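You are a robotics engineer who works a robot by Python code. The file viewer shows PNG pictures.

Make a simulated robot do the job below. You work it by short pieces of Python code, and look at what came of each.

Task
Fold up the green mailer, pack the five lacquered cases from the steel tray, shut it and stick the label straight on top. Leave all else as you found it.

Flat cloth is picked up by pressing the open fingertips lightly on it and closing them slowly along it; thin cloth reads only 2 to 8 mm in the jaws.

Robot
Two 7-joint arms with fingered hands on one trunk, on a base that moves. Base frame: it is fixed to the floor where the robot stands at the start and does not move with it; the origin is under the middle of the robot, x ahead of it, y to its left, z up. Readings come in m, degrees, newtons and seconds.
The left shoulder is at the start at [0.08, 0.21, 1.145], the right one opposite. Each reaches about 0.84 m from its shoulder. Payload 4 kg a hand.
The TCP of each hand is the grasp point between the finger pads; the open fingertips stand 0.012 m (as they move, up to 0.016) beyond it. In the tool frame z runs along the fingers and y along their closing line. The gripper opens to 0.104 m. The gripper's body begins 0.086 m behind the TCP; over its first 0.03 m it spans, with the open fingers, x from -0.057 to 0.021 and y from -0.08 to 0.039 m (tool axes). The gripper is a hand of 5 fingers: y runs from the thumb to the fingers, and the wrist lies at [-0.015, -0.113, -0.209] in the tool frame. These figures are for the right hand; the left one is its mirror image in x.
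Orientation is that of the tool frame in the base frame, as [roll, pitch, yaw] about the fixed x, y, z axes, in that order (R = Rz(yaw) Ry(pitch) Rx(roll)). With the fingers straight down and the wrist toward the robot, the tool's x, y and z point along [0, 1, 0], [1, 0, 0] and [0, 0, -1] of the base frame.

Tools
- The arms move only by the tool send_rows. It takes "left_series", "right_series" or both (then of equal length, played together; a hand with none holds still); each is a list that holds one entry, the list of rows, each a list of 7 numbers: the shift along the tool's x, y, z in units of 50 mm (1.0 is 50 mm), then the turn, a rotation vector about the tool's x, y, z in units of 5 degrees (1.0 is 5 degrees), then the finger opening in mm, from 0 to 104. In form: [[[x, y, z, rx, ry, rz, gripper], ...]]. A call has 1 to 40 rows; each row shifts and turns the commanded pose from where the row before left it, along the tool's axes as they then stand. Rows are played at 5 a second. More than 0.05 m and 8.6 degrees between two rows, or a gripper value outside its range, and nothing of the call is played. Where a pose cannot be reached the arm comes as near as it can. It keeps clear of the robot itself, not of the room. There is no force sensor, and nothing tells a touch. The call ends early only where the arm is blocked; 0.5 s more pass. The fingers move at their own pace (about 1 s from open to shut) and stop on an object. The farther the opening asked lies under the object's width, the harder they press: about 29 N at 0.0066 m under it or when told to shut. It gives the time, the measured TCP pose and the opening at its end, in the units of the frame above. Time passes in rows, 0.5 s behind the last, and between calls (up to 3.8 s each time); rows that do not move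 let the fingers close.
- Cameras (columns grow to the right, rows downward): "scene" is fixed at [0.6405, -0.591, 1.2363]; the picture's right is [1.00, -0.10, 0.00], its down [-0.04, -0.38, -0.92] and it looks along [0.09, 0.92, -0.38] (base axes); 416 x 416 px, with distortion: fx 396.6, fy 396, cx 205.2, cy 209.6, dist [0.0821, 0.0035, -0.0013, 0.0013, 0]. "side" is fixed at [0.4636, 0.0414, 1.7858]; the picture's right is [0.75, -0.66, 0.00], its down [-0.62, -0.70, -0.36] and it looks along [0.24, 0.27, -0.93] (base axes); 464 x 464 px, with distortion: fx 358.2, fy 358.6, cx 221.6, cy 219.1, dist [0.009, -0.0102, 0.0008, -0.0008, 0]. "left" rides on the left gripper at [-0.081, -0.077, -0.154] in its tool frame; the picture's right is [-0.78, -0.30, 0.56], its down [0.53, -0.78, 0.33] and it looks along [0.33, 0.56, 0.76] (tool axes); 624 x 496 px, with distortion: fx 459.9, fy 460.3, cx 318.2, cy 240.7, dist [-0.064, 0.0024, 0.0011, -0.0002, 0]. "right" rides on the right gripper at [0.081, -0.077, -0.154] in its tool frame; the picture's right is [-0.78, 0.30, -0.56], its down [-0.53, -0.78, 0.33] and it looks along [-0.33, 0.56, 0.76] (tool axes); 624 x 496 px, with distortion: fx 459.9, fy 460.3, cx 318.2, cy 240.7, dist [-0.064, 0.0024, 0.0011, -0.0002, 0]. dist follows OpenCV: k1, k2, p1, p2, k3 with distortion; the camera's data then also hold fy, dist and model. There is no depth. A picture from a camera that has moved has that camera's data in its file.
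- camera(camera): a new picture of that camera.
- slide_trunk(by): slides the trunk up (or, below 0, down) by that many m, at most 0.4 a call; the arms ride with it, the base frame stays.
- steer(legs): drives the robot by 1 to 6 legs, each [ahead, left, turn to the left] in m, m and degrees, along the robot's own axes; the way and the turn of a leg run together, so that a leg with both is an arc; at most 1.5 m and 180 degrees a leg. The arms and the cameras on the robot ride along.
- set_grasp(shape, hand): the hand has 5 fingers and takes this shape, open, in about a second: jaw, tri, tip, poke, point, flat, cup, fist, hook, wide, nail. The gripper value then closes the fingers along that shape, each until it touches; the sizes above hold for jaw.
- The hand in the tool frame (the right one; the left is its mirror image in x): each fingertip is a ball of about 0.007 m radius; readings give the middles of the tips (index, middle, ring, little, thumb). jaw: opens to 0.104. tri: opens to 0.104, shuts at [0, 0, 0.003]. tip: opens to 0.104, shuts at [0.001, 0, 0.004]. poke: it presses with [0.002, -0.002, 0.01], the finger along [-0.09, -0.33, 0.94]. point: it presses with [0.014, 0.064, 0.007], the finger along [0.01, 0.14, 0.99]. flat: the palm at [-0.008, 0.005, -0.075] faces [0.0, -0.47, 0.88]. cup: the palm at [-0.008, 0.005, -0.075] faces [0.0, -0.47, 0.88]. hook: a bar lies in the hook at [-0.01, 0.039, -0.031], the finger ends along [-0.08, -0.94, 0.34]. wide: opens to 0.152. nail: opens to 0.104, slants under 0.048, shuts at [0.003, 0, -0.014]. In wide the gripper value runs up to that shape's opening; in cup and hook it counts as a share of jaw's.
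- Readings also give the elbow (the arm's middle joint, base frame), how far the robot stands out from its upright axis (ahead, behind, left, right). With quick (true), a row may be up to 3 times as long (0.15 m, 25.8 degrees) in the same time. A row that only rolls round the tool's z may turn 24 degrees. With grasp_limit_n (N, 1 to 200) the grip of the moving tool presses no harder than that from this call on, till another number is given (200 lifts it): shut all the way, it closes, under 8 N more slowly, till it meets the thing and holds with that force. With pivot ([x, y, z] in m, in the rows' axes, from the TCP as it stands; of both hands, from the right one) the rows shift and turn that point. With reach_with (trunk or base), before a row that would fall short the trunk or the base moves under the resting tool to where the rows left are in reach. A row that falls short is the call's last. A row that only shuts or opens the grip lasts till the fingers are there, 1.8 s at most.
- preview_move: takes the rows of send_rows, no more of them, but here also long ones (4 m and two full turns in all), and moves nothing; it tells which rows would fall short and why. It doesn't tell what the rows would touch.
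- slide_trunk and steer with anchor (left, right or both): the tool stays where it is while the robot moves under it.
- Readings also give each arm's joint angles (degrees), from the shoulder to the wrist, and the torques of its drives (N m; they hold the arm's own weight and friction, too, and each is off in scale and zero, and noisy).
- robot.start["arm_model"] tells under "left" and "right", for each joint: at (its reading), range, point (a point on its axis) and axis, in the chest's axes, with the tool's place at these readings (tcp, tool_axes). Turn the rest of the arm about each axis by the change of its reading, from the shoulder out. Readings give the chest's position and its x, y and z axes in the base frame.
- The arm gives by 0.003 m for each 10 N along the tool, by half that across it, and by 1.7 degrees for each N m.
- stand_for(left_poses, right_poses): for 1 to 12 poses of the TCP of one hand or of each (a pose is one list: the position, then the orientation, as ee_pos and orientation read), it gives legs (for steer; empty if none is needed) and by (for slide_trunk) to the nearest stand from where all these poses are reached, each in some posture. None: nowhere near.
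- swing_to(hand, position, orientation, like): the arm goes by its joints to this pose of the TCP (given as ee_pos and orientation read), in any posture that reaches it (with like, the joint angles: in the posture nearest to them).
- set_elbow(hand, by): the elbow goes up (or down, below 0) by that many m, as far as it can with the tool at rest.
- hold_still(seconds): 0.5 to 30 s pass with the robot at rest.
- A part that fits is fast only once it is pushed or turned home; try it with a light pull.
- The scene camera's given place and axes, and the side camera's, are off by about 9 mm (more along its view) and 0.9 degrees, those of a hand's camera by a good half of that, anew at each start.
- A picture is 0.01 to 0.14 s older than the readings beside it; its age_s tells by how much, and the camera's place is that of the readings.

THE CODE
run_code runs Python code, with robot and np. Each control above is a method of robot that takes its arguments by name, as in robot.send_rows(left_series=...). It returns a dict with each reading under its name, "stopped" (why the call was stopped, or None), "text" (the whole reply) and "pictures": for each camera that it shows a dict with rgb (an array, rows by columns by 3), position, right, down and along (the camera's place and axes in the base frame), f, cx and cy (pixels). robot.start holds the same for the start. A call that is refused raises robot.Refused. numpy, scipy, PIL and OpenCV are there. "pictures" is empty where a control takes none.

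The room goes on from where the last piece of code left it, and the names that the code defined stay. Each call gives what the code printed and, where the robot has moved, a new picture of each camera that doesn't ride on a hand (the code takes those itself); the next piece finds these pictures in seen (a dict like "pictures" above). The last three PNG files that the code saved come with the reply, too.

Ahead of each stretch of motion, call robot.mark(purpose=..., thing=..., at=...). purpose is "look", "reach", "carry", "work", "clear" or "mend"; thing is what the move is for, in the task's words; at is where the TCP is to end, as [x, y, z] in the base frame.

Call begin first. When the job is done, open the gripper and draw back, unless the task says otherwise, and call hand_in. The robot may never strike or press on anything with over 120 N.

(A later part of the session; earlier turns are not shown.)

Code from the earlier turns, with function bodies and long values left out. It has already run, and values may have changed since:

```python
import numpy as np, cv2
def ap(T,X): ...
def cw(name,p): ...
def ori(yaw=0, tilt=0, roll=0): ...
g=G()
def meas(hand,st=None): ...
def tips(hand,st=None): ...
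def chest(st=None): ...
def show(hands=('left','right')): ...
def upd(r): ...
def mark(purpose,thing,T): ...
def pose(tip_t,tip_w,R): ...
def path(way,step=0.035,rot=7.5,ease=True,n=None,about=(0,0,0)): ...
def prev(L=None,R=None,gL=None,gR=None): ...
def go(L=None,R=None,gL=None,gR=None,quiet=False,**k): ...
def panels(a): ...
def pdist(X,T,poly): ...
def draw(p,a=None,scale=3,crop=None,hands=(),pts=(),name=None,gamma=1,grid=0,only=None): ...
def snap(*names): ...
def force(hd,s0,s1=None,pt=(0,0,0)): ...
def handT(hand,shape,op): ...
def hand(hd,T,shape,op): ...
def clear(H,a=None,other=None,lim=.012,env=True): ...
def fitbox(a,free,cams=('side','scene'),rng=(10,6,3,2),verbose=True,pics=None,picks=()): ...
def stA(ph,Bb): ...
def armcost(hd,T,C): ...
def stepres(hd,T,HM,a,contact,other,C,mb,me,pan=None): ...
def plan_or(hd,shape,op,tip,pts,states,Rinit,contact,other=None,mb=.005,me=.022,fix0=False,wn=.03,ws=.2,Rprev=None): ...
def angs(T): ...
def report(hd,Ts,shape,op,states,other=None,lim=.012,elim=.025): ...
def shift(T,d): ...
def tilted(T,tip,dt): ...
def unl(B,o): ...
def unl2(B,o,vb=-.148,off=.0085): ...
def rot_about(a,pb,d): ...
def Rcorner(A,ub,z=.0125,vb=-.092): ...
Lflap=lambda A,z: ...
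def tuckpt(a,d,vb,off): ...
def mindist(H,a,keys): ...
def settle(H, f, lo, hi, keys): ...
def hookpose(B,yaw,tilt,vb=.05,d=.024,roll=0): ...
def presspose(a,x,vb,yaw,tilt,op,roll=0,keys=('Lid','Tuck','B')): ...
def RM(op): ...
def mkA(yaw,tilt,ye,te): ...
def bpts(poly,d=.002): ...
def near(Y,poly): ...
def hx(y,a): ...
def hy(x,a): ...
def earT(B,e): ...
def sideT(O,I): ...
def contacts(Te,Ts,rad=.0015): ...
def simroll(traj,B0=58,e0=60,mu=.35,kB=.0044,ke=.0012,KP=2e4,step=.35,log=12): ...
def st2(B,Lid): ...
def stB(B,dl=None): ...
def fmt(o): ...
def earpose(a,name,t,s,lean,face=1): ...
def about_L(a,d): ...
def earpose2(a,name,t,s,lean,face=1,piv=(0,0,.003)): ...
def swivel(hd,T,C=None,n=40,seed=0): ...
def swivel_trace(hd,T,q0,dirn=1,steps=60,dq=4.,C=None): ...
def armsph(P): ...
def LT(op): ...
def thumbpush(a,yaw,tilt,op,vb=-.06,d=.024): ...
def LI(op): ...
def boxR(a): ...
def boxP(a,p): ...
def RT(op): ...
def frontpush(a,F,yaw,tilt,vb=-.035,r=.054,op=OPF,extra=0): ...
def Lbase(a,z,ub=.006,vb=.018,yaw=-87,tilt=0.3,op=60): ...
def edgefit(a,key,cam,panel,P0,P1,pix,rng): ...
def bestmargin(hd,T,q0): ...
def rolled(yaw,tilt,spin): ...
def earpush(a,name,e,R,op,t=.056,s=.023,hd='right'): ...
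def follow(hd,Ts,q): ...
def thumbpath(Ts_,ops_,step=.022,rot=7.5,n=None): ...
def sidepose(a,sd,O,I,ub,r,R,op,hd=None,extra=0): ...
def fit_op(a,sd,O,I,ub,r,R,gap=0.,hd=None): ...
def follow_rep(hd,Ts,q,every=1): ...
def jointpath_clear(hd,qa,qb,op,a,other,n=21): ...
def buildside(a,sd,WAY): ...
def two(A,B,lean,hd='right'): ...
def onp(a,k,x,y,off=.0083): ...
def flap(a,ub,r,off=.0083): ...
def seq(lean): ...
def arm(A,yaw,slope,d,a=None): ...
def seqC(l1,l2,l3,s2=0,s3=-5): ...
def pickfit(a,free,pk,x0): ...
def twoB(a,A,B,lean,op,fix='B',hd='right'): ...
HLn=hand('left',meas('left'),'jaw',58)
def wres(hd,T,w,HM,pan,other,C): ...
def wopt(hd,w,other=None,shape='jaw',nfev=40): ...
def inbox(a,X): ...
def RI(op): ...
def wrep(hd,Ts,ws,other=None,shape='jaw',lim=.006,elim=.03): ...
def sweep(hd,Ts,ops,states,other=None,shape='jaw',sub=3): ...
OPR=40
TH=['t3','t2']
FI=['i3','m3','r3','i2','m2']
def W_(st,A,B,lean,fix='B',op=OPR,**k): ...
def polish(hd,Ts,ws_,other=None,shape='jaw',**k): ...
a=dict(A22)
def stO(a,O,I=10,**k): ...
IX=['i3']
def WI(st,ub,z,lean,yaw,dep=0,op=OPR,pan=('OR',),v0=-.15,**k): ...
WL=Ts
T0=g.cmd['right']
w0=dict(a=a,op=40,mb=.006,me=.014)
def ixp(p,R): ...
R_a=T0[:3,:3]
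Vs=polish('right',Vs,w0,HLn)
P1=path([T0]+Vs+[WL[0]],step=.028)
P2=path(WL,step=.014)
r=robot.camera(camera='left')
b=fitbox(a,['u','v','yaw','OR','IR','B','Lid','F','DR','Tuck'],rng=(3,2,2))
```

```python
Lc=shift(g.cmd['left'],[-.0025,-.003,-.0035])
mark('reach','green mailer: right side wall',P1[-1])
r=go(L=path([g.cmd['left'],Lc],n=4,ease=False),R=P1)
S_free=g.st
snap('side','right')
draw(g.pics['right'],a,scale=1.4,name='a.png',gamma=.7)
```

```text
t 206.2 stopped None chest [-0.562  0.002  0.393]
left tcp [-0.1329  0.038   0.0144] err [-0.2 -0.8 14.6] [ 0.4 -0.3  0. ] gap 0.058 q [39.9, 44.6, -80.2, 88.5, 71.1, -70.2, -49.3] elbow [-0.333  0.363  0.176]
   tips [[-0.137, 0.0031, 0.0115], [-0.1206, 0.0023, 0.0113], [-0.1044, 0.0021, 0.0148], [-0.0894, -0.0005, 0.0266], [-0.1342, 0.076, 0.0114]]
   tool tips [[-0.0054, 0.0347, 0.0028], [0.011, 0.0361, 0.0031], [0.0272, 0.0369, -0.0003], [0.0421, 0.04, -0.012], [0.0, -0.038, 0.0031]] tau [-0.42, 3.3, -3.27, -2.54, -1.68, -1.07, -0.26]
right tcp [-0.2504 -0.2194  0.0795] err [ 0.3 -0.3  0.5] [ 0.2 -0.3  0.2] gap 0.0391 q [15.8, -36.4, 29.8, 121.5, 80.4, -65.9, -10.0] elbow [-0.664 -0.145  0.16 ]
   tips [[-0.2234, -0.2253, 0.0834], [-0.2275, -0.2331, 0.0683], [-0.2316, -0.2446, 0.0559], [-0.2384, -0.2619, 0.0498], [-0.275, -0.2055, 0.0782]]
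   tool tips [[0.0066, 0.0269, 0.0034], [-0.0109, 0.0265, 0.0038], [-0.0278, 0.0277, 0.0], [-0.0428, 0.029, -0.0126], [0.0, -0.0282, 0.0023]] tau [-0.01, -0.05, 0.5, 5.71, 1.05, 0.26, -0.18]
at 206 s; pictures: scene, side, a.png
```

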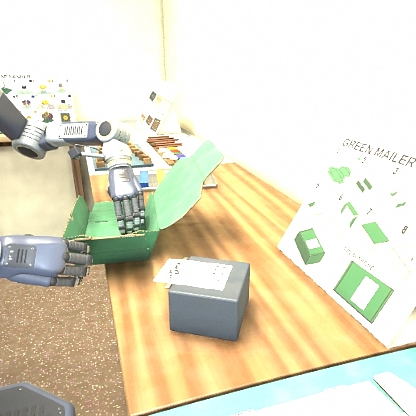

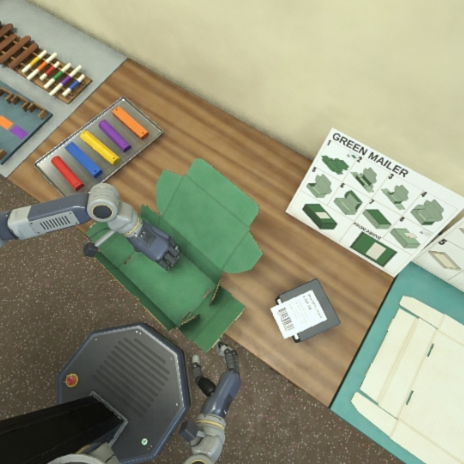

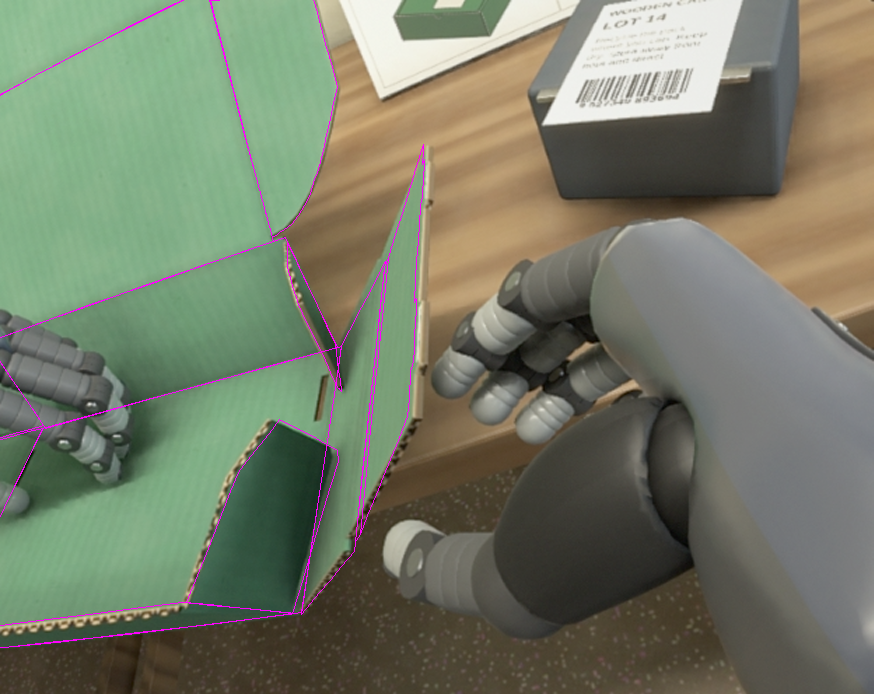

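```python
P2=path([g.cmd['right']]+WL[1:],step=.014)
r=prev(R=P2)
if 'short' not in r['text']:
    mark('work','green mailer: right side wall up',P2[-1])
    r=go(R=P2); print(force('right',S_free)); show(('left',))
    snap()
    b=stO(a,91,9,F=71,B=66)
    b=fitbox(b,['u','v','yaw','B','Lid','F','IR'],rng=(5,3,2))
    draw(g.pics['right'],b,scale=1.5,name='a.png',gamma=.7)
    draw(g.pics['left'],b,scale=1.5,name='b.png',gamma=.7)
    draw(g.pics['side'],b,scale=6,crop=(130,200,300,360),name='c.png',gamma=.8)
```

```text
preview: every row is in reach
right fingertips at the last pose, as now bent (base frame): [[0.451, 0.17, 0.876], [0.449, 0.161, 0.862], [0.447, 0.149, 0.849], [0.444, 0.131, 0.843], [0.397, 0.178, 0.871]]
t 208.6 stopped None chest [-0.562  0.001  0.393]
right tcp [-0.2541 -0.1261  0.0536] err [ 1.  -1.9  1.6] [ 0.2 -0.3 -0.1] gap 0.0397 q [16.5, -49.3, 5.6, 123.3, 74.8, -42.0, -17.0] elbow [-0.713 -0.137  0.214]
   tips [[-0.2255, -0.1328, 0.0572], [-0.2313, -0.1399, 0.0424], [-0.2355, -0.1513, 0.03], [-0.2424, -0.1686, 0.0239], [-0.2787, -0.112, 0.0523]]
   tool tips [[0.0063, 0.0287, 0.0036], [-0.0109, 0.0265, 0.0038], [-0.0278, 0.0277, 0.0], [-0.0428, 0.029, -0.0126], [0.0, -0.0282, 0.0023]] tau [-0.31, -3.05, -2.27, 6.42, 0.77, -0.58, -0.31]
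(array([ 0.8,  5.1, -1.5]), array([-0.3 , -3.  , -2.77,  0.71, -0.28, -0.84, -0.13]))
t 208.6 stopped None chest [-0.562  0.001  0.393]
left tcp [-0.133   0.038   0.0144] err [-0.3 -0.8 14.6] [ 0.4 -0.4  0. ] gap 0.058 q [40.0, 44.7, -80.2, 88.6, 71.2, -70.2, -49.3] elbow [-0.334  0.36   0.177]
   tips [[-0.1371, 0.0031, 0.0115], [-0.1206, 0.0023, 0.0113], [-0.1045, 0.0021, 0.0148], [-0.0895, -0.0005, 0.0266], [-0.1343, 0.076, 0.0114]]
   tool tips [[-0.0054, 0.0347, 0.0028], [0.011, 0.0361, 0.0031], [0.0272, 0.0369, -0.0003], [0.0421, 0.04, -0.012], [0.0, -0.038, 0.0031]] tau [-0.65, 2.87, -3.29, -2.54, -1.53, -0.97, -0.26]
fit {'u': (-153.6, 0.3), 'v': (-16.8, 0.1), 'yaw': (-7.4, 0.1), 'B': (63.6, 0.4), 'Lid': (-23.1, 0.6), 'F': (72.7, 0.3), 'IR': (-0.6, 1.1)} [('side', 279, 0.52), ('scene', 166, 0.54)]
at 209 s; pictures: scene, side, a.png, b.png, c.png
```

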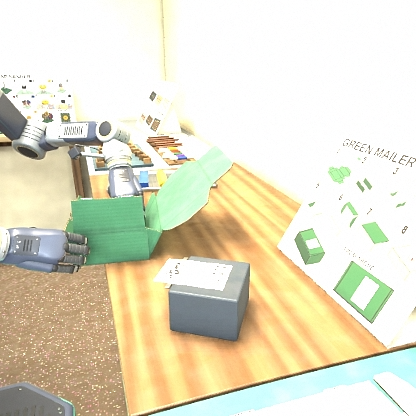

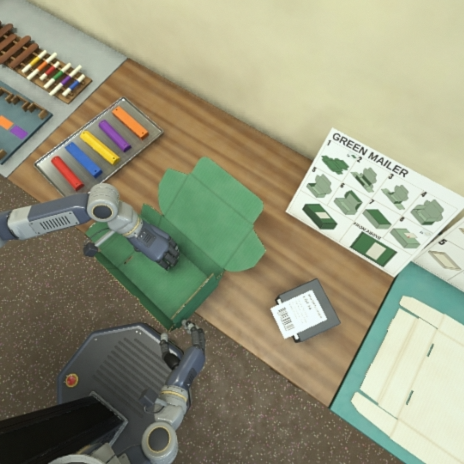

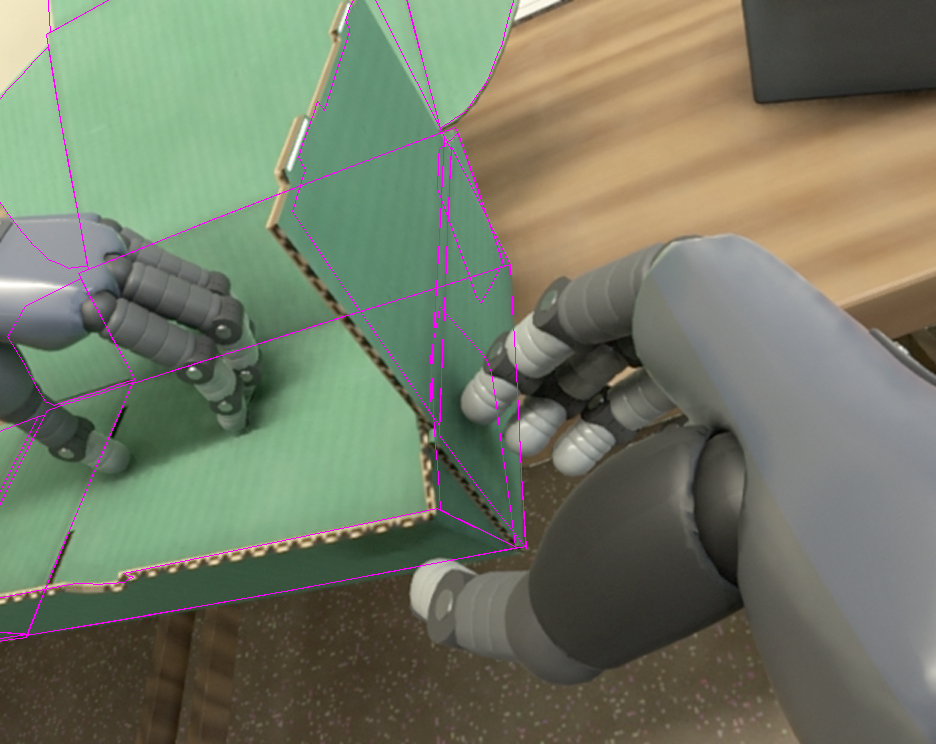

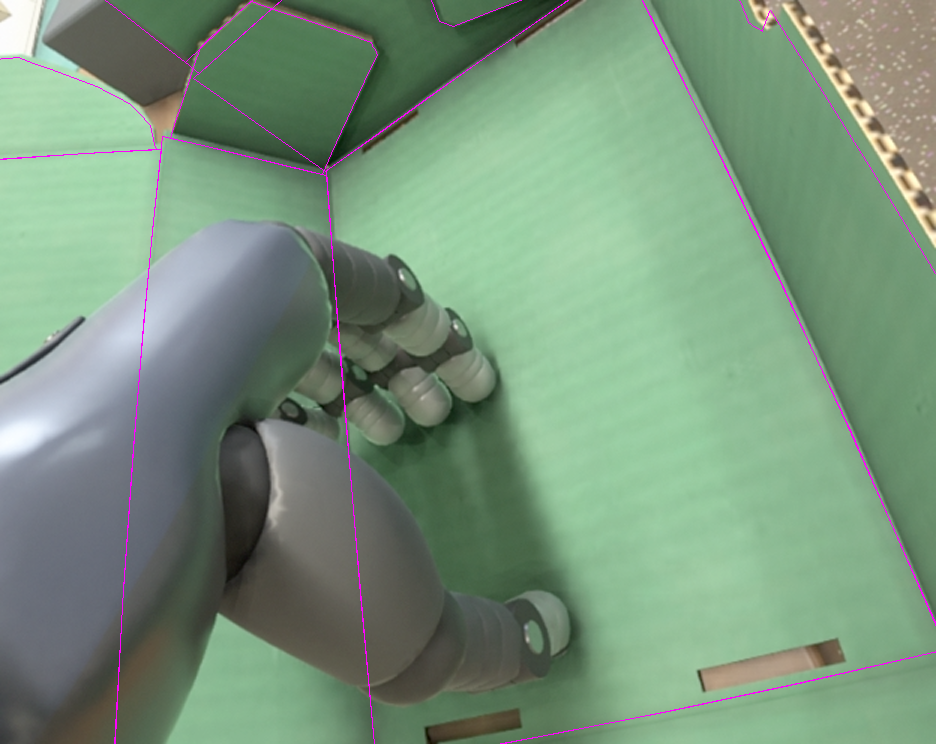

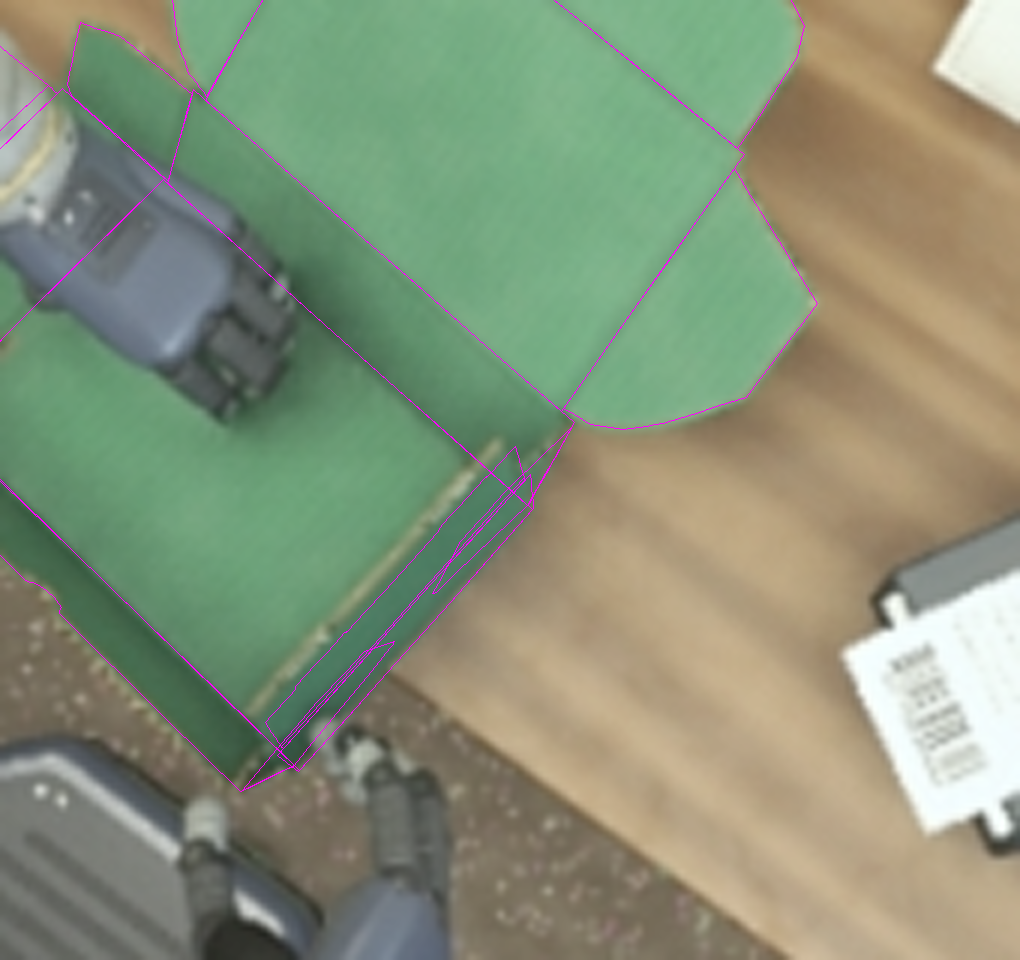

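```python
a=dict(b,u=-.154,v=-.0163,yaw=-7.5,OR=91.3,IR=6,eBR=90,eFR=90,F=72.7,B=63.6); A23=dict(a)
Hc=hand('right',g.cmd['right'],'jaw',40); print(clear(Hc,a,lim=.01))
DEP=.0028
sF=dict(a,F=90); sF2=dict(a,F=88); sB2=dict(a,F=88,B=90.5)
MAY=[(FI+TH,['OR','MR','eFR','eBR'])]
def WX(st,A,B,lean,fix,tg,touch,**k):
    d=dict(a=st,op=OPR,T=twoB(st,A,B,lean,OPR,fix),tg=tg,touch=touch,skip=('eFR','eBR'),me=.015,wR=.15,wp=0); d.update(k); return d
rt,ri=RT(OPR),RI(OPR)
ws=[WX(sF,[-.082,-.106,.052],[0,-.122,.055],58,'A',[(rt,[0,-.106,.052],[0,.7,.5]),(ri,[0,0,.055],[0,0,.5])],[(IX,'OR',DEP),(TH,'F',.0008)],may=[(TH,['OR'])]),
    WX(sF2,[-.084,-.130,.052],[0,-.122,.055],58,'A',[(rt,[-.084,-.130,.052],[1,1,.5]),(ri,[0,0,.055],[0,0,.5])],[(IX,'OR',DEP)],may=[(TH,['OR','F'])]),
    WX(sF2,[-.06,-.128,.052],[0,-.122,.055],58,'A',[(rt,[-.06,-.128,.052],[1,1,.5]),(ri,[0,0,.055],[0,0,.5])],[(IX,'OR',DEP)],may=[(TH,['OR'])]),
    WX(sF2,[-.02,-.123,.052],[0,-.123,.052],57,'A',[(rt,[-.02,0,.052],[1,0,.5]),(ri,[0,0,.052],[0,0,.5])],[(IX,'OR',DEP-.0005),(TH,'OR',DEP-.0005)]),
    WX(sF2,[.015,-.122,.052],[0,-.128,.048],56,'A',[(rt,[.015,0,.052],[1,0,.5]),(ri,[0,-.128,.048],[0,1,.5])],[(TH,'OR',DEP)],may=[(FI,['OR'])]),
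    WX(sF2,[.055,-.122,.052],[0,-.126,.042],55,'A',[(rt,[.055,0,.052],[1,0,.3]),(ri,[0,-.126,.042],[0,.5,.3])],[(TH,'OR',DEP)],m={'B':.003,'DR':.003},mt=.003),
    WX(sF2,[.055,-.122,.052],[0,-.108,.040],55,'A',[(rt,[.055,0,.052],[.5,0,.3]),(ri,[0,-.108,.040],[0,.7,.3])],[(TH,'OR',DEP)],m={'B':.002,'DR':.003},mt=.003),
    WX(sB2,[0,-.122,.052],[.082,-.105,.05],55,'B',[(rt,[.03,0,.052],[0,0,.3]),(ri,[0,-.105,.05],[0,.7,.3])],[(TH,'OR',DEP),(FI,'B',.0008)],may=[(FI,['OR'])])]
Ts=[wopt('right',w,HLn) for w in ws]
wrep('right',Ts,ws,HLn); WB=Ts; wsB=ws
```

```text
{'eFR': ('i3', -0.4), 'OR': ('i3', -2.2), 'MR': ('i3', 8.4)}
0 (-31, -3, 58) th [ -83 -106   52] ix [ -30 -122   55] {'F': ('t3', -0.8), 'eFR': ('i3', -1.0), 'OR': ('i3', -2.8)}
1 (-6, -3, 58) th [ -84 -130   52] ix [ -29 -122   55] {'eFR': ('i3', -1.0), 'OR': ('i3', -2.8)}
2 (-8, -3, 58) th [ -60 -128   52] ix [  -5 -122   55] {'eFR': ('i3', -0.8), 'OR': ('i3', -2.8)}
3 (-18, -8, 57) th [ -20 -123   52] ix [  35 -122   52] {'eFR': ('t3', -0.5), 'eBR': ('i3', -0.5), 'OR': ('t3', -2.3)}
4 (-30, -15, 55) th [  15 -122   52] ix [  70 -128   48] {'eBR': ('t3', 1.1), 'OR': ('t3', -2.8)}
5 (-36, -24, 51) th [  55 -122   52] ix [ 109 -126   42] {'eBR': ('t3', -1.0), 'OR': ('t3', -2.8), 'table': ('l3', 5.7), 'label': ('palm', 25.1)}
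6 (-18, -27, 51) th [  55 -122   52] ix [ 107 -108   40] {'B': ('i3', 3.7), 'eBR': ('t3', -1.0), 'OR': ('t3', -2.8), 'DR': ('palm', 4.1), 'table': ('l3', 4.0), 'label': ('palm', 17.4)}
7 (-2, -10, 54) th [  29 -122   52] ix [  81 -105   50] {'B': ('i3', -0.8), 'eBR': ('t3', -1.0), 'OR': ('t3', -2.8)}
at 209 s; pictures: none, as the robot has not moved
```

```python
def keep(Ts,st,parts,pan,dep,n_dir,op=OPR,hd='right'):
    """shift each pose along n_dir so that the named parts overlap the panel by dep"""
    HM=handT(hd,'jaw',op); k=np.isin(HM[2],parts); out=[]; sts=st if isinstance(st,list) else [st]*len(Ts)
    for T,s_ in zip(Ts,sts):
        Tp,poly=panels(s_)[pan]
        for it in range(4):
            d=(pdist(ap(T,HM[0][k]),Tp,poly)-HM[1][k]).min(); T=shift(T,np.array(n_dir)*(d+dep))
        out.append(T)
    return out
nv=boxR(a)@[0,1,0]
Pa=keep(path([g.cmd['right'],WB[0]],step=.008),a,FI,'OR',DEP,nv)
Pb=keep(path(WB[:5],step=.016,rot=7),a,FI+TH,'OR',DEP,nv)
print(len(Pa),len(Pb))
for T in Pb: print((inbox(a,ap(T,rt))*1e3).round(1),(inbox(a,ap(T,ri))*1e3).round(1),clear(hand('right',T,'jaw',40),sF2,lim=.002,env=False).get('F'))
P=Pa+[Pa[-1]]+Pb
r=prev(R=P)
if 'short' not in r['text']:
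    mark('work','green mailer: front wall upright against the side wall',P[-1])
    r=go(R=P); show(('left',))
    snap()
    b=fitbox(dict(a,F=85),['u','v','yaw','B','Lid','F'],rng=(5,3,2))
    draw(g.pics['right'],b,scale=1.5,name='a.png',gamma=.7)
    draw(g.pics['left'],b,scale=1.5,name='b.png',gamma=.7)
    draw(g.pics['side'],b,scale=6,crop=(130,200,300,360),name='c.png',gamma=.8)
```

```text
6 12
[ -83.1 -108.4   52. ] [ -29.4 -121.7   55. ] ('t3', -2.3)
[ -83.6 -113.4   52. ] [ -29.  -121.7   55. ] ('t3', -1.7)
[ -84.  -119.7   52. ] [ -28.8 -121.7   55. ] ('t3', 0.1)
[ -84.1 -126.1   52. ] [ -29.  -121.7   55. ] None
[ -81.6 -129.5   52. ] [ -26.9 -121.7   55. ] None
[ -63.7 -128.3   52. ] [  -8.8 -121.7   55. ] None
[ -48.2 -126.3   52.2] [   6.9 -121.7   54.3] None
[ -33.1 -124.2   52.2] [  22.2 -121.8   53.1] None
[ -17.9 -122.3   52. ] [  37.4 -122.2   51.8] None
[  -2.7 -122.3   52.1] [  52.6 -124.9   50.1] None
[   8.8 -122.3   52.1] [  63.9 -126.9   48.7] None
[  15.  -122.3   52. ] [  69.9 -128.    48. ] None
preview: every row is in reach
right fingertips at the last pose, as now bent (base frame): [[0.581, 0.176, 0.869], [0.576, 0.167, 0.855], [0.574, 0.154, 0.844], [0.573, 0.136, 0.838], [0.524, 0.177, 0.873]]
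t 212.9 stopped None chest [-0.562  0.001  0.393]
right tcp [-0.1306 -0.1535  0.0486] err [-1.4 -3.2 -0.7] [-0.3  0.1  0.4] gap 0.0397 q [2.7, -10.2, 17.3, 109.4, 50.4, -65.5, 15.3] elbow [-0.556 -0.197  0.103]
   tips [[-0.102, -0.1562, 0.0475], [-0.1082, -0.1639, 0.0337], [-0.1126, -0.1759, 0.0219], [-0.1179, -0.1941, 0.0167], [-0.1565, -0.144, 0.0496]]
   tool tips [[0.006, 0.028, 0.0033], [-0.0109, 0.0265, 0.0038], [-0.0278, 0.0277, 0.0], [-0.0428, 0.029, -0.0126], [-0.0019, -0.0274, 0.0026]] tau [-1.67, 5.66, -2.44, 6.36, 1.92, 0.82, 0.08]
t 212.9 stopped None chest [-0.562  0.001  0.393]
left tcp [-0.1322  0.037   0.0146] err [ 0.5 -1.8 14.8] [ 0.4 -0.4  0.2] gap 0.0587 q [40.1, 44.6, -80.2, 88.5, 71.1, -70.1, -49.3] elbow [-0.331  0.361  0.178]
   tips [[-0.1355, 0.0024, 0.0112], [-0.1197, 0.0014, 0.0115], [-0.1035, 0.0012, 0.015], [-0.0886, -0.0013, 0.0268], [-0.1336, 0.075, 0.0116]]
   tool tips [[-0.0047, 0.0344, 0.0033], [0.011, 0.0361, 0.0031], [0.0272, 0.0369, -0.0003], [0.0421, 0.04, -0.012], [0.0, -0.038, 0.0031]] tau [-0.95, 2.63, -3.58, -2.33, -1.36, -1.12, -0.25]
fit {'u': (-157.2, 0.2), 'v': (-15.6, 0.2), 'yaw': (-6.5, 0.1), 'B': (58.3, 0.4), 'Lid': (-17.8, 0.6), 'F': (89.9, 0.2)} [('side', 405, 0.87), ('scene', 104, 1.39)]
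at 213 s; pictures: scene, side, a.png, b.png, c.png
```

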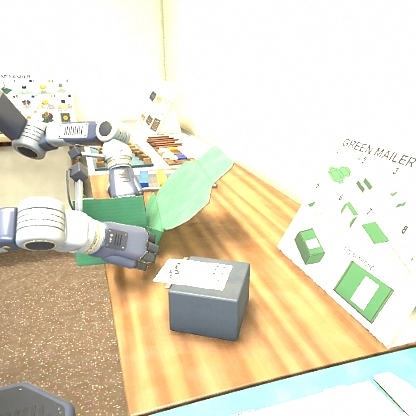

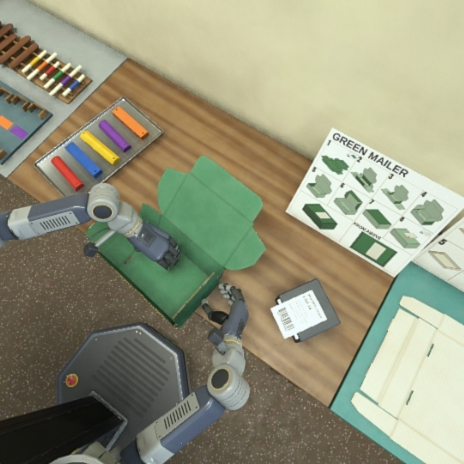

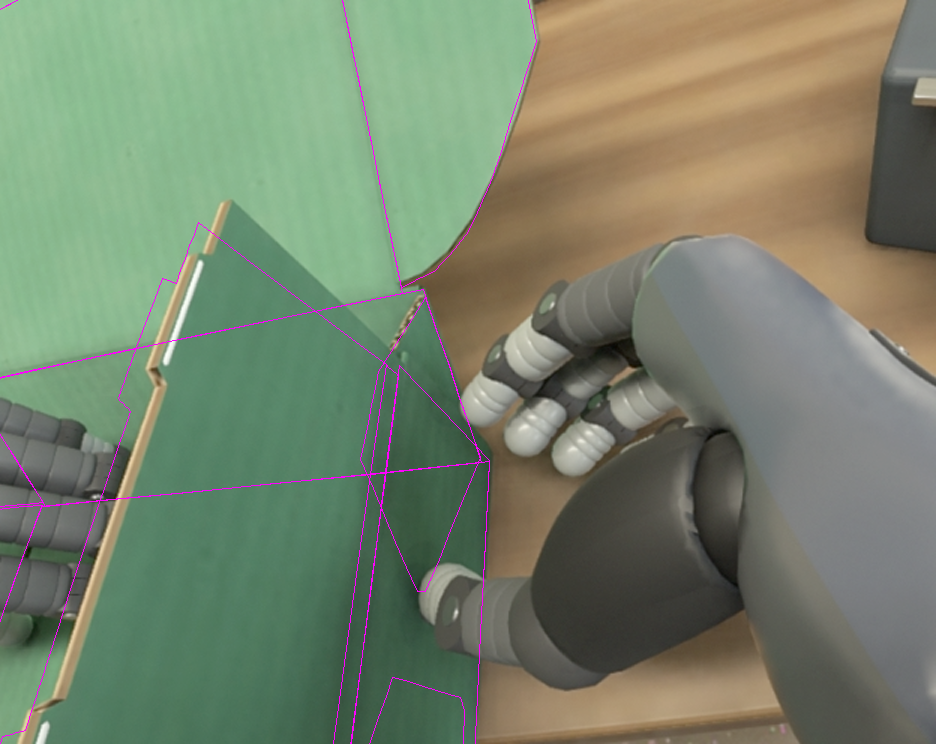

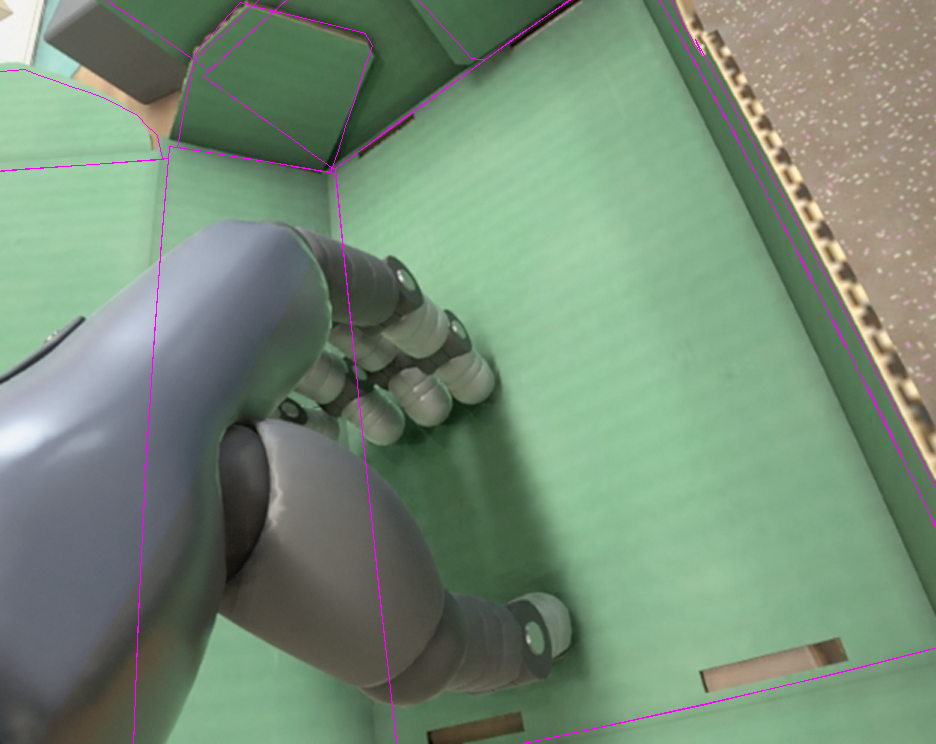

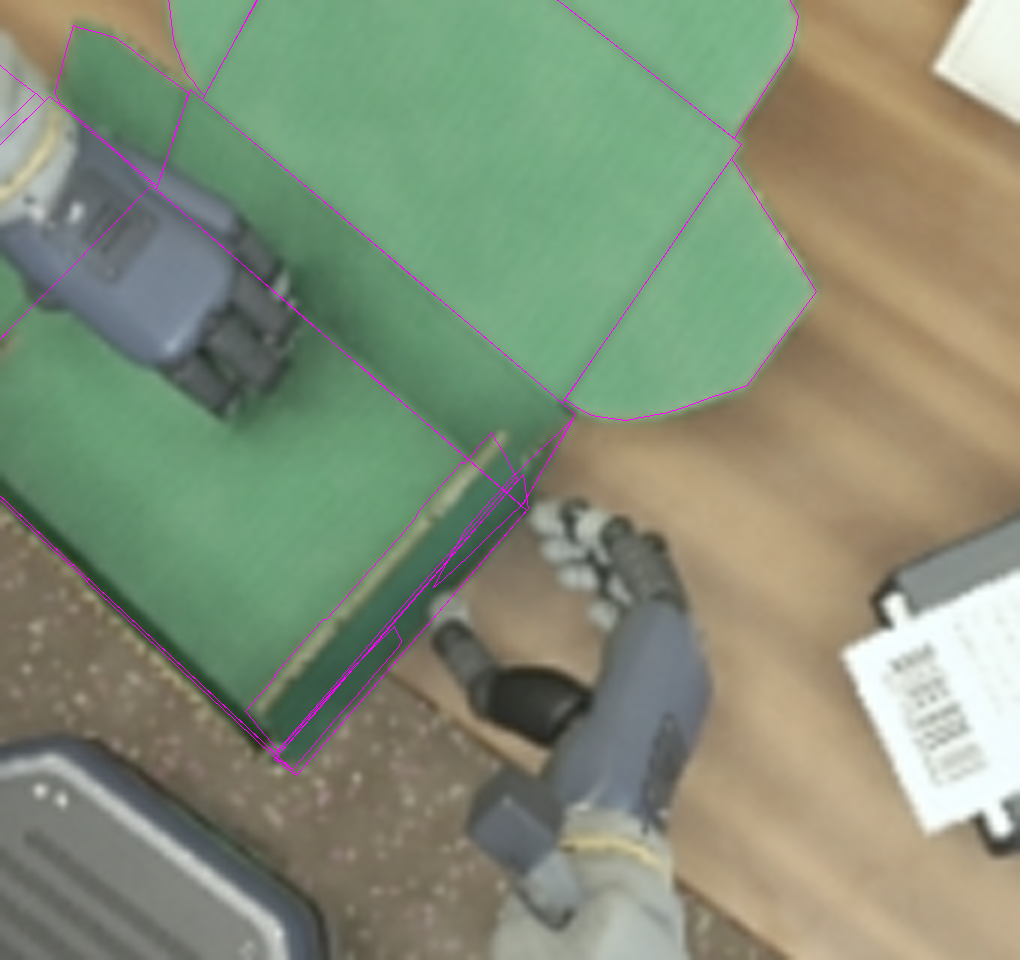

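```python
def px(p,s,crop=(0,0)): return (np.array(p,float)+.5)/s-.5+np.array(crop[:2])
pk=[('right','B',(.144,-.115),px((425,292),1.5)),('right','OR',(.0755,-.118),px((490,457),1.5)),('right','IR',(.0687,-.261),px((230,202),1.5)),('right','DR',(.208,-.167),px((539,42),1.5)),
    ('left','B',(.0748,-.115),px((328,167),1.5)),('left','B',(.144,-.115),px((167,141),1.5))]
b=fitbox(dict(b,u=-.154,B=62,Lid=-22),['u','v','yaw','B','Lid','F','IR'],rng=(3,2,2),picks=pk)
b2=pickfit(b,['u','v','B','Lid','IR'],pk,[b['u'],b['v'],b['B'],b['Lid'],b['IR']]); print(b2['u'],b2['v'])
print('thumb in box',inbox(b,tips('right')[4]),inbox(b2,tips('right')[4]),inbox(a,tips('right')[4]))
draw(g.pics['right'],b,scale=1.5,name='a.png',gamma=.7)
draw(g.pics['left'],b,scale=1.5,name='b.png',gamma=.7)
draw(g.pics['scene'],b,scale=5,crop=(50,130,250,300),name='c.png',gamma=1.3)
```

```text
fit {'u': (-157.4, 0.2), 'v': (-15.6, 0.2), 'yaw': (-6.5, 0.1), 'B': (58.2, 0.4), 'Lid': (-17.7, 0.6), 'F': (90.1, 0.2), 'IR': (-1.1, 0.3)} [('side', 411, 0.95), ('scene', 112, 1.5)]
{'u': np.float64(-0.2), 'v': np.float64(-0.0), 'B': np.float64(61.6), 'Lid': np.float64(-24.0), 'IR': np.float64(0.0)} [-0.3 -0.5  0.4 -0.3  0.2  0.5  0.2 -0.2  0.8  1.2  0.1 -0.3]
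-0.15539450289002707 -0.016787003803433592
thumb in box [ 0.01550293 -0.12747311  0.04964684] [ 0.01333453 -0.1265531   0.04964684] [ 0.01416266 -0.12697326  0.04964684]
at 213 s; pictures: a.png, b.png, c.png
```

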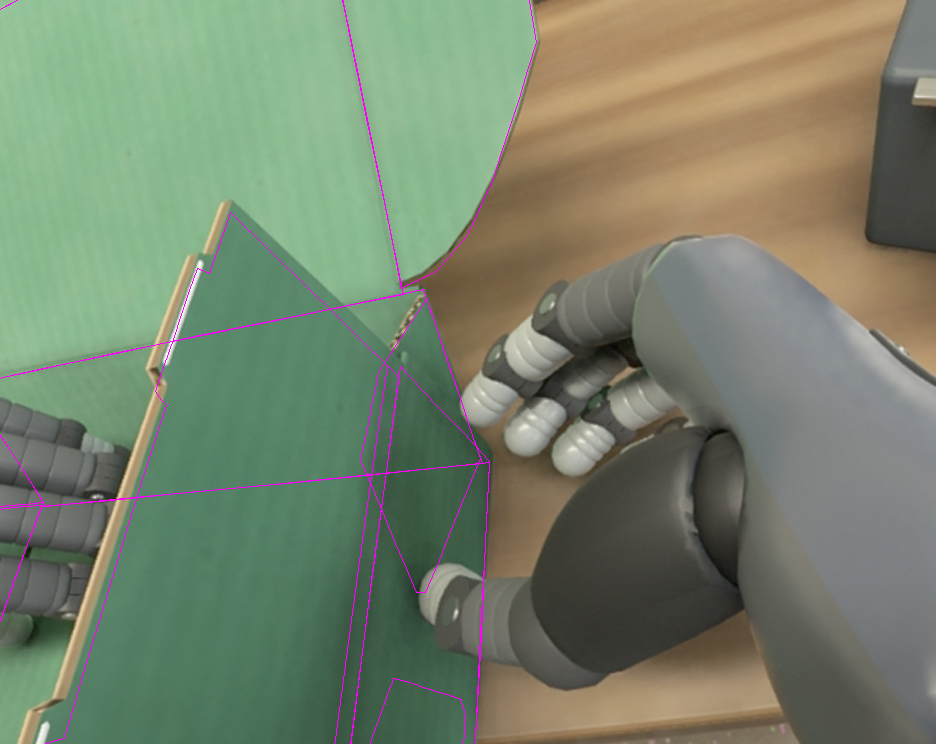

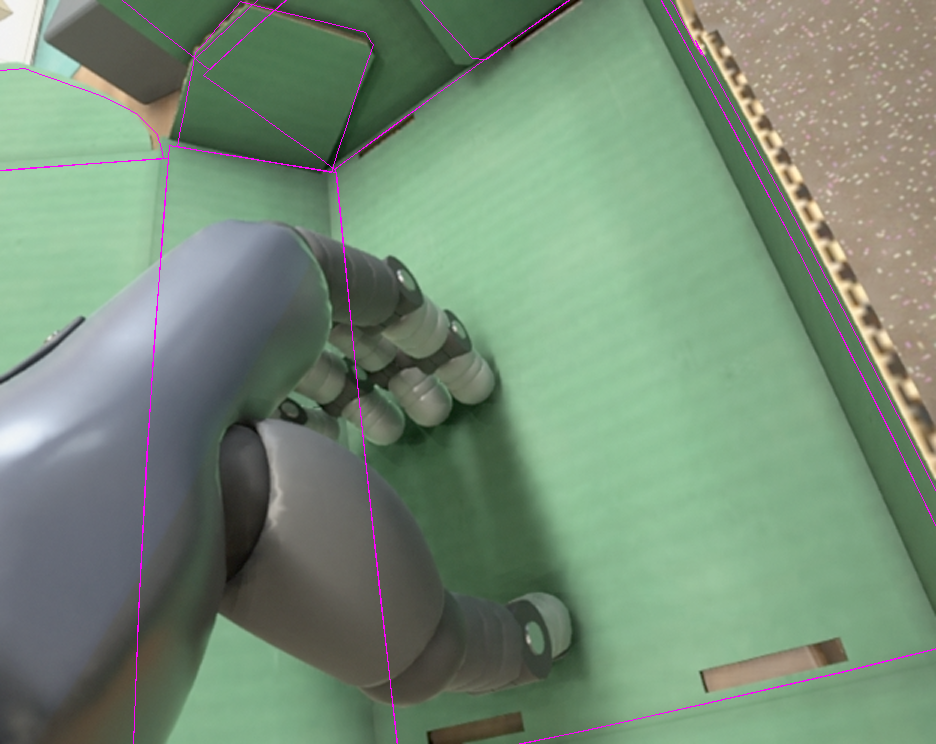

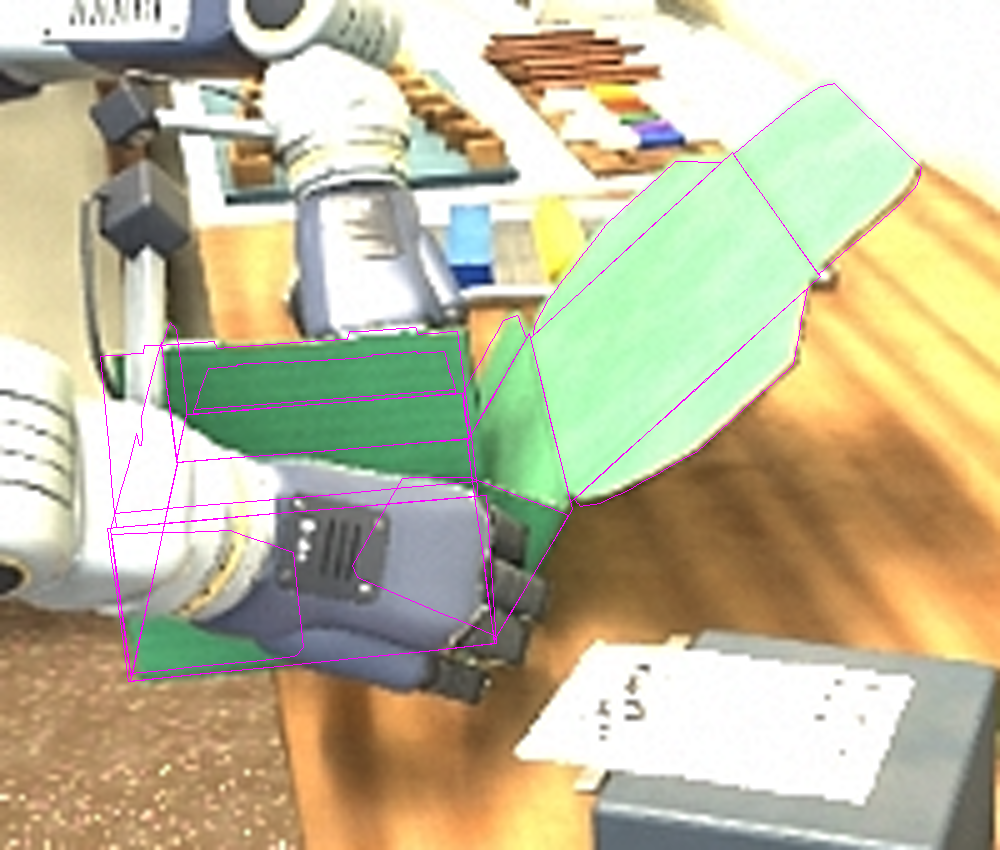

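```python
a=dict(b,u=-.155,v=-.0165,yaw=-6.7,B=61,Lid=-22.5,F=90,IR=1,OR=91.3); A24=dict(a)
print(clear(hand('right',g.cmd['right'],'jaw',40),a,lim=.01)); print(force('right',S_free))
DEP=.0028; nv=boxR(a)@[0,1,0]
sF2=dict(a); sB2=dict(a,B=90.3)
ws=[WX(sF2,[.052,-.122,.050],[0,-.126,.040],55,'A',[(rt,[.055,0,.050],[1,0,.3]),(ri,[0,-.126,.040],[0,.5,.3])],[(TH,'OR',DEP)],m={'B':.003,'DR':.003},mt=.004),
    WX(sF2,[.055,-.122,.050],[0,-.108,.039],55,'A',[(rt,[.057,0,.050],[.5,0,.3]),(ri,[0,-.107,.039],[0,.7,.3])],[(TH,'OR',DEP)],m={'B':.0035,'DR':.003},mt=.004),
    WX(dict(a,B=74),[0,-.122,.051],[.096,-.105,.044],55,'B',[(rt,[.03,0,.051],[0,0,.3]),(ri,[0,-.105,.044],[0,.7,.3])],[(TH,'OR',DEP),(FI,'B',.001)],may=[(FI,['OR'])]),
    WX(sB2,[0,-.122,.052],[.082,-.104,.05],55,'B',[(rt,[.03,0,.052],[0,0,.3]),(ri,[0,-.104,.05],[0,.7,.3])],[(TH,'OR',DEP),(FI,'B',.002)],may=[(FI,['OR'])])]
Ts=[wopt('right',w,HLn) for w in ws]
wrep('right',Ts,ws,HLn); WC=Ts
Pa=keep(path([g.cmd['right'],WC[0],WC[1]],step=.014,rot=6),a,TH,'OR',DEP,nv)
Pb=keep(path(WC[1:],step=.008,rot=6),a,TH,'OR',DEP,nv)
sweep('right',Pa,40,a,HLn); print(len(Pa),len(Pb))
for T in Pa+Pb: print((inbox(a,ap(T,rt))*1e3).round(1),(inbox(a,ap(T,ri))*1e3).round(1))
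r=prev(R=Pa+Pb)
```

```text
{'eBR': ('t3', 2.0), 'OR': ('t3', -2.9), 'MR': ('t3', 9.2)}
(array([ 8.6,  7.5, -0.4]), array([-1.66,  5.71, -2.94,  0.65,  0.87,  0.56,  0.26]))
0 (-34, -24, 51) th [  55 -122   50] ix [ 109 -126   40] {'eBR': ('t3', -0.9), 'OR': ('t3', -2.8), 'table': ('l3', 4.0), 'label': ('palm', 25.4)}
1 (-16, -26, 52) th [  57 -122   51] ix [ 109 -107   40] {'B': ('i3', 3.5), 'eBR': ('t3', -0.9), 'OR': ('t3', -2.8), 'DR': ('i1', 2.7), 'table': ('l3', 2.9), 'label': ('palm', 15.2)}
2 (-9, -19, 53) th [  42 -122   51] ix [  94 -105   44] {'B': ('i3', -1.0), 'eBR': ('t3', -0.9), 'OR': ('t3', -2.8), 'DR': ('palm', 4.0), 'label': ('palm', 22.3)}
3 (0, -10, 55) th [  28 -122   52] ix [  80 -104   50] {'B': ('i3', -2.0), 'eBR': ('t3', -0.9), 'OR': ('t3', -2.8)}
{'eBR': ('t3', -0.9, 0), 'OR': ('t3', -2.8, 0), 'table': ('l3', 2.9, 8), 'B': ('i3', 3.5, 8), 'label': ('palm', 15.2, 8), 'DR': ('i1', 2.8, 8)}
9 6
[  21.  -122.3   51.5] [  75.8 -128.5   46.8]
[  33.8 -122.3   50.6] [  88.5 -127.8   44.5]
[  46.8 -122.3   49.8] [ 101.4 -127.    42. ]
[  54.3 -122.3   49.9] [ 108.7 -126.2   40.3]
[  55.8 -122.4   50.2] [ 110.2 -122.4   40. ]
[  56.6 -122.4   50.3] [ 110.8 -117.6   39.9]
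[  57.1 -122.4   50.5] [ 110.5 -112.8   39.8]
[  57.2 -122.5   50.6] [ 109.8 -109.3   39.8]
[  57.1 -122.5   50.7] [ 109.3 -107.4   39.9]
[  54.4 -122.5   50.7] [ 106.6 -107.    40.5]
[  49.  -122.5   50.7] [ 101.2 -106.1   41.9]
[  42.4 -122.5   51. ] [  94.5 -105.1   43.9]
[  35.8 -122.5   51.1] [  87.9 -104.4   46.7]
[  30.9 -122.5   51.4] [  83. -104.   49.]
[  28.3 -122.5   51.7] [  80.3 -103.8   50.3]
preview: every row is in reach
right fingertips at the last pose, as now bent (base frame): [[0.589, 0.203, 0.871], [0.59, 0.193, 0.858], [0.595, 0.181, 0.846], [0.602, 0.164, 0.84], [0.538, 0.177, 0.871]]
at 213 s; pictures: scene, side
```

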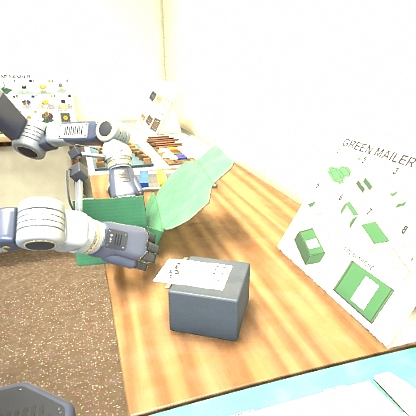

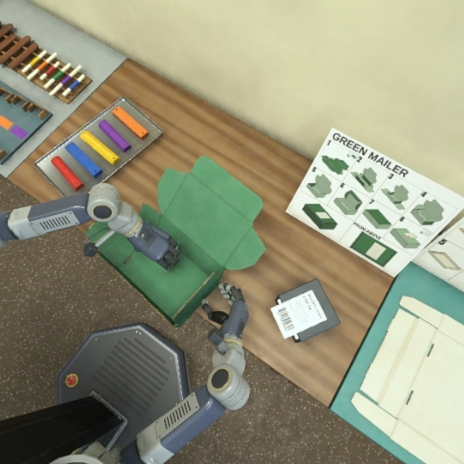

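```python
mark('reach','green mailer: back wall',Pa[-1])
r=go(R=Pa); print(inbox(a,tips('right')).round(4))
snap()
draw(g.pics['right'],a,scale=1.5,name='a.png',gamma=.7)
draw(g.pics['left'],a,scale=1.5,name='b.png',gamma=.7)
draw(g.pics['side'],a,scale=6,crop=(130,200,300,360),name='c.png',gamma=.8)
```

```text
t 215.2 stopped None chest [-0.561  0.002  0.394]
right tcp [-0.084  -0.1469  0.0436] err [ 1.  -2.2 -1. ] [ 0.  -0.1  0.3] gap 0.0383 q [6.7, 16.8, 17.6, 85.2, 47.6, -92.4, 3.6] elbow [-0.417 -0.211  0.1  ]
   tips [[-0.0569, -0.1384, 0.039], [-0.0613, -0.1481, 0.0258], [-0.0622, -0.161, 0.0142], [-0.0607, -0.1799, 0.009], [-0.111, -0.1466, 0.0498]]
   tool tips [[0.006, 0.028, 0.0033], [-0.0109, 0.0265, 0.0038], [-0.0278, 0.0277, 0.0], [-0.0428, 0.029, -0.0126], [0.0005, -0.0275, 0.0029]] tau [-1.24, 10.13, -1.56, 5.9, 1.74, 0.37, -0.03]
[[ 0.1117 -0.1096  0.039 ]
 [ 0.1084 -0.1198  0.0258]
 [ 0.1091 -0.1327  0.0142]
 [ 0.1128 -0.1513  0.009 ]
 [ 0.0589 -0.124   0.0498]]
at 215 s; pictures: scene, side, a.png, b.png, c.png
```

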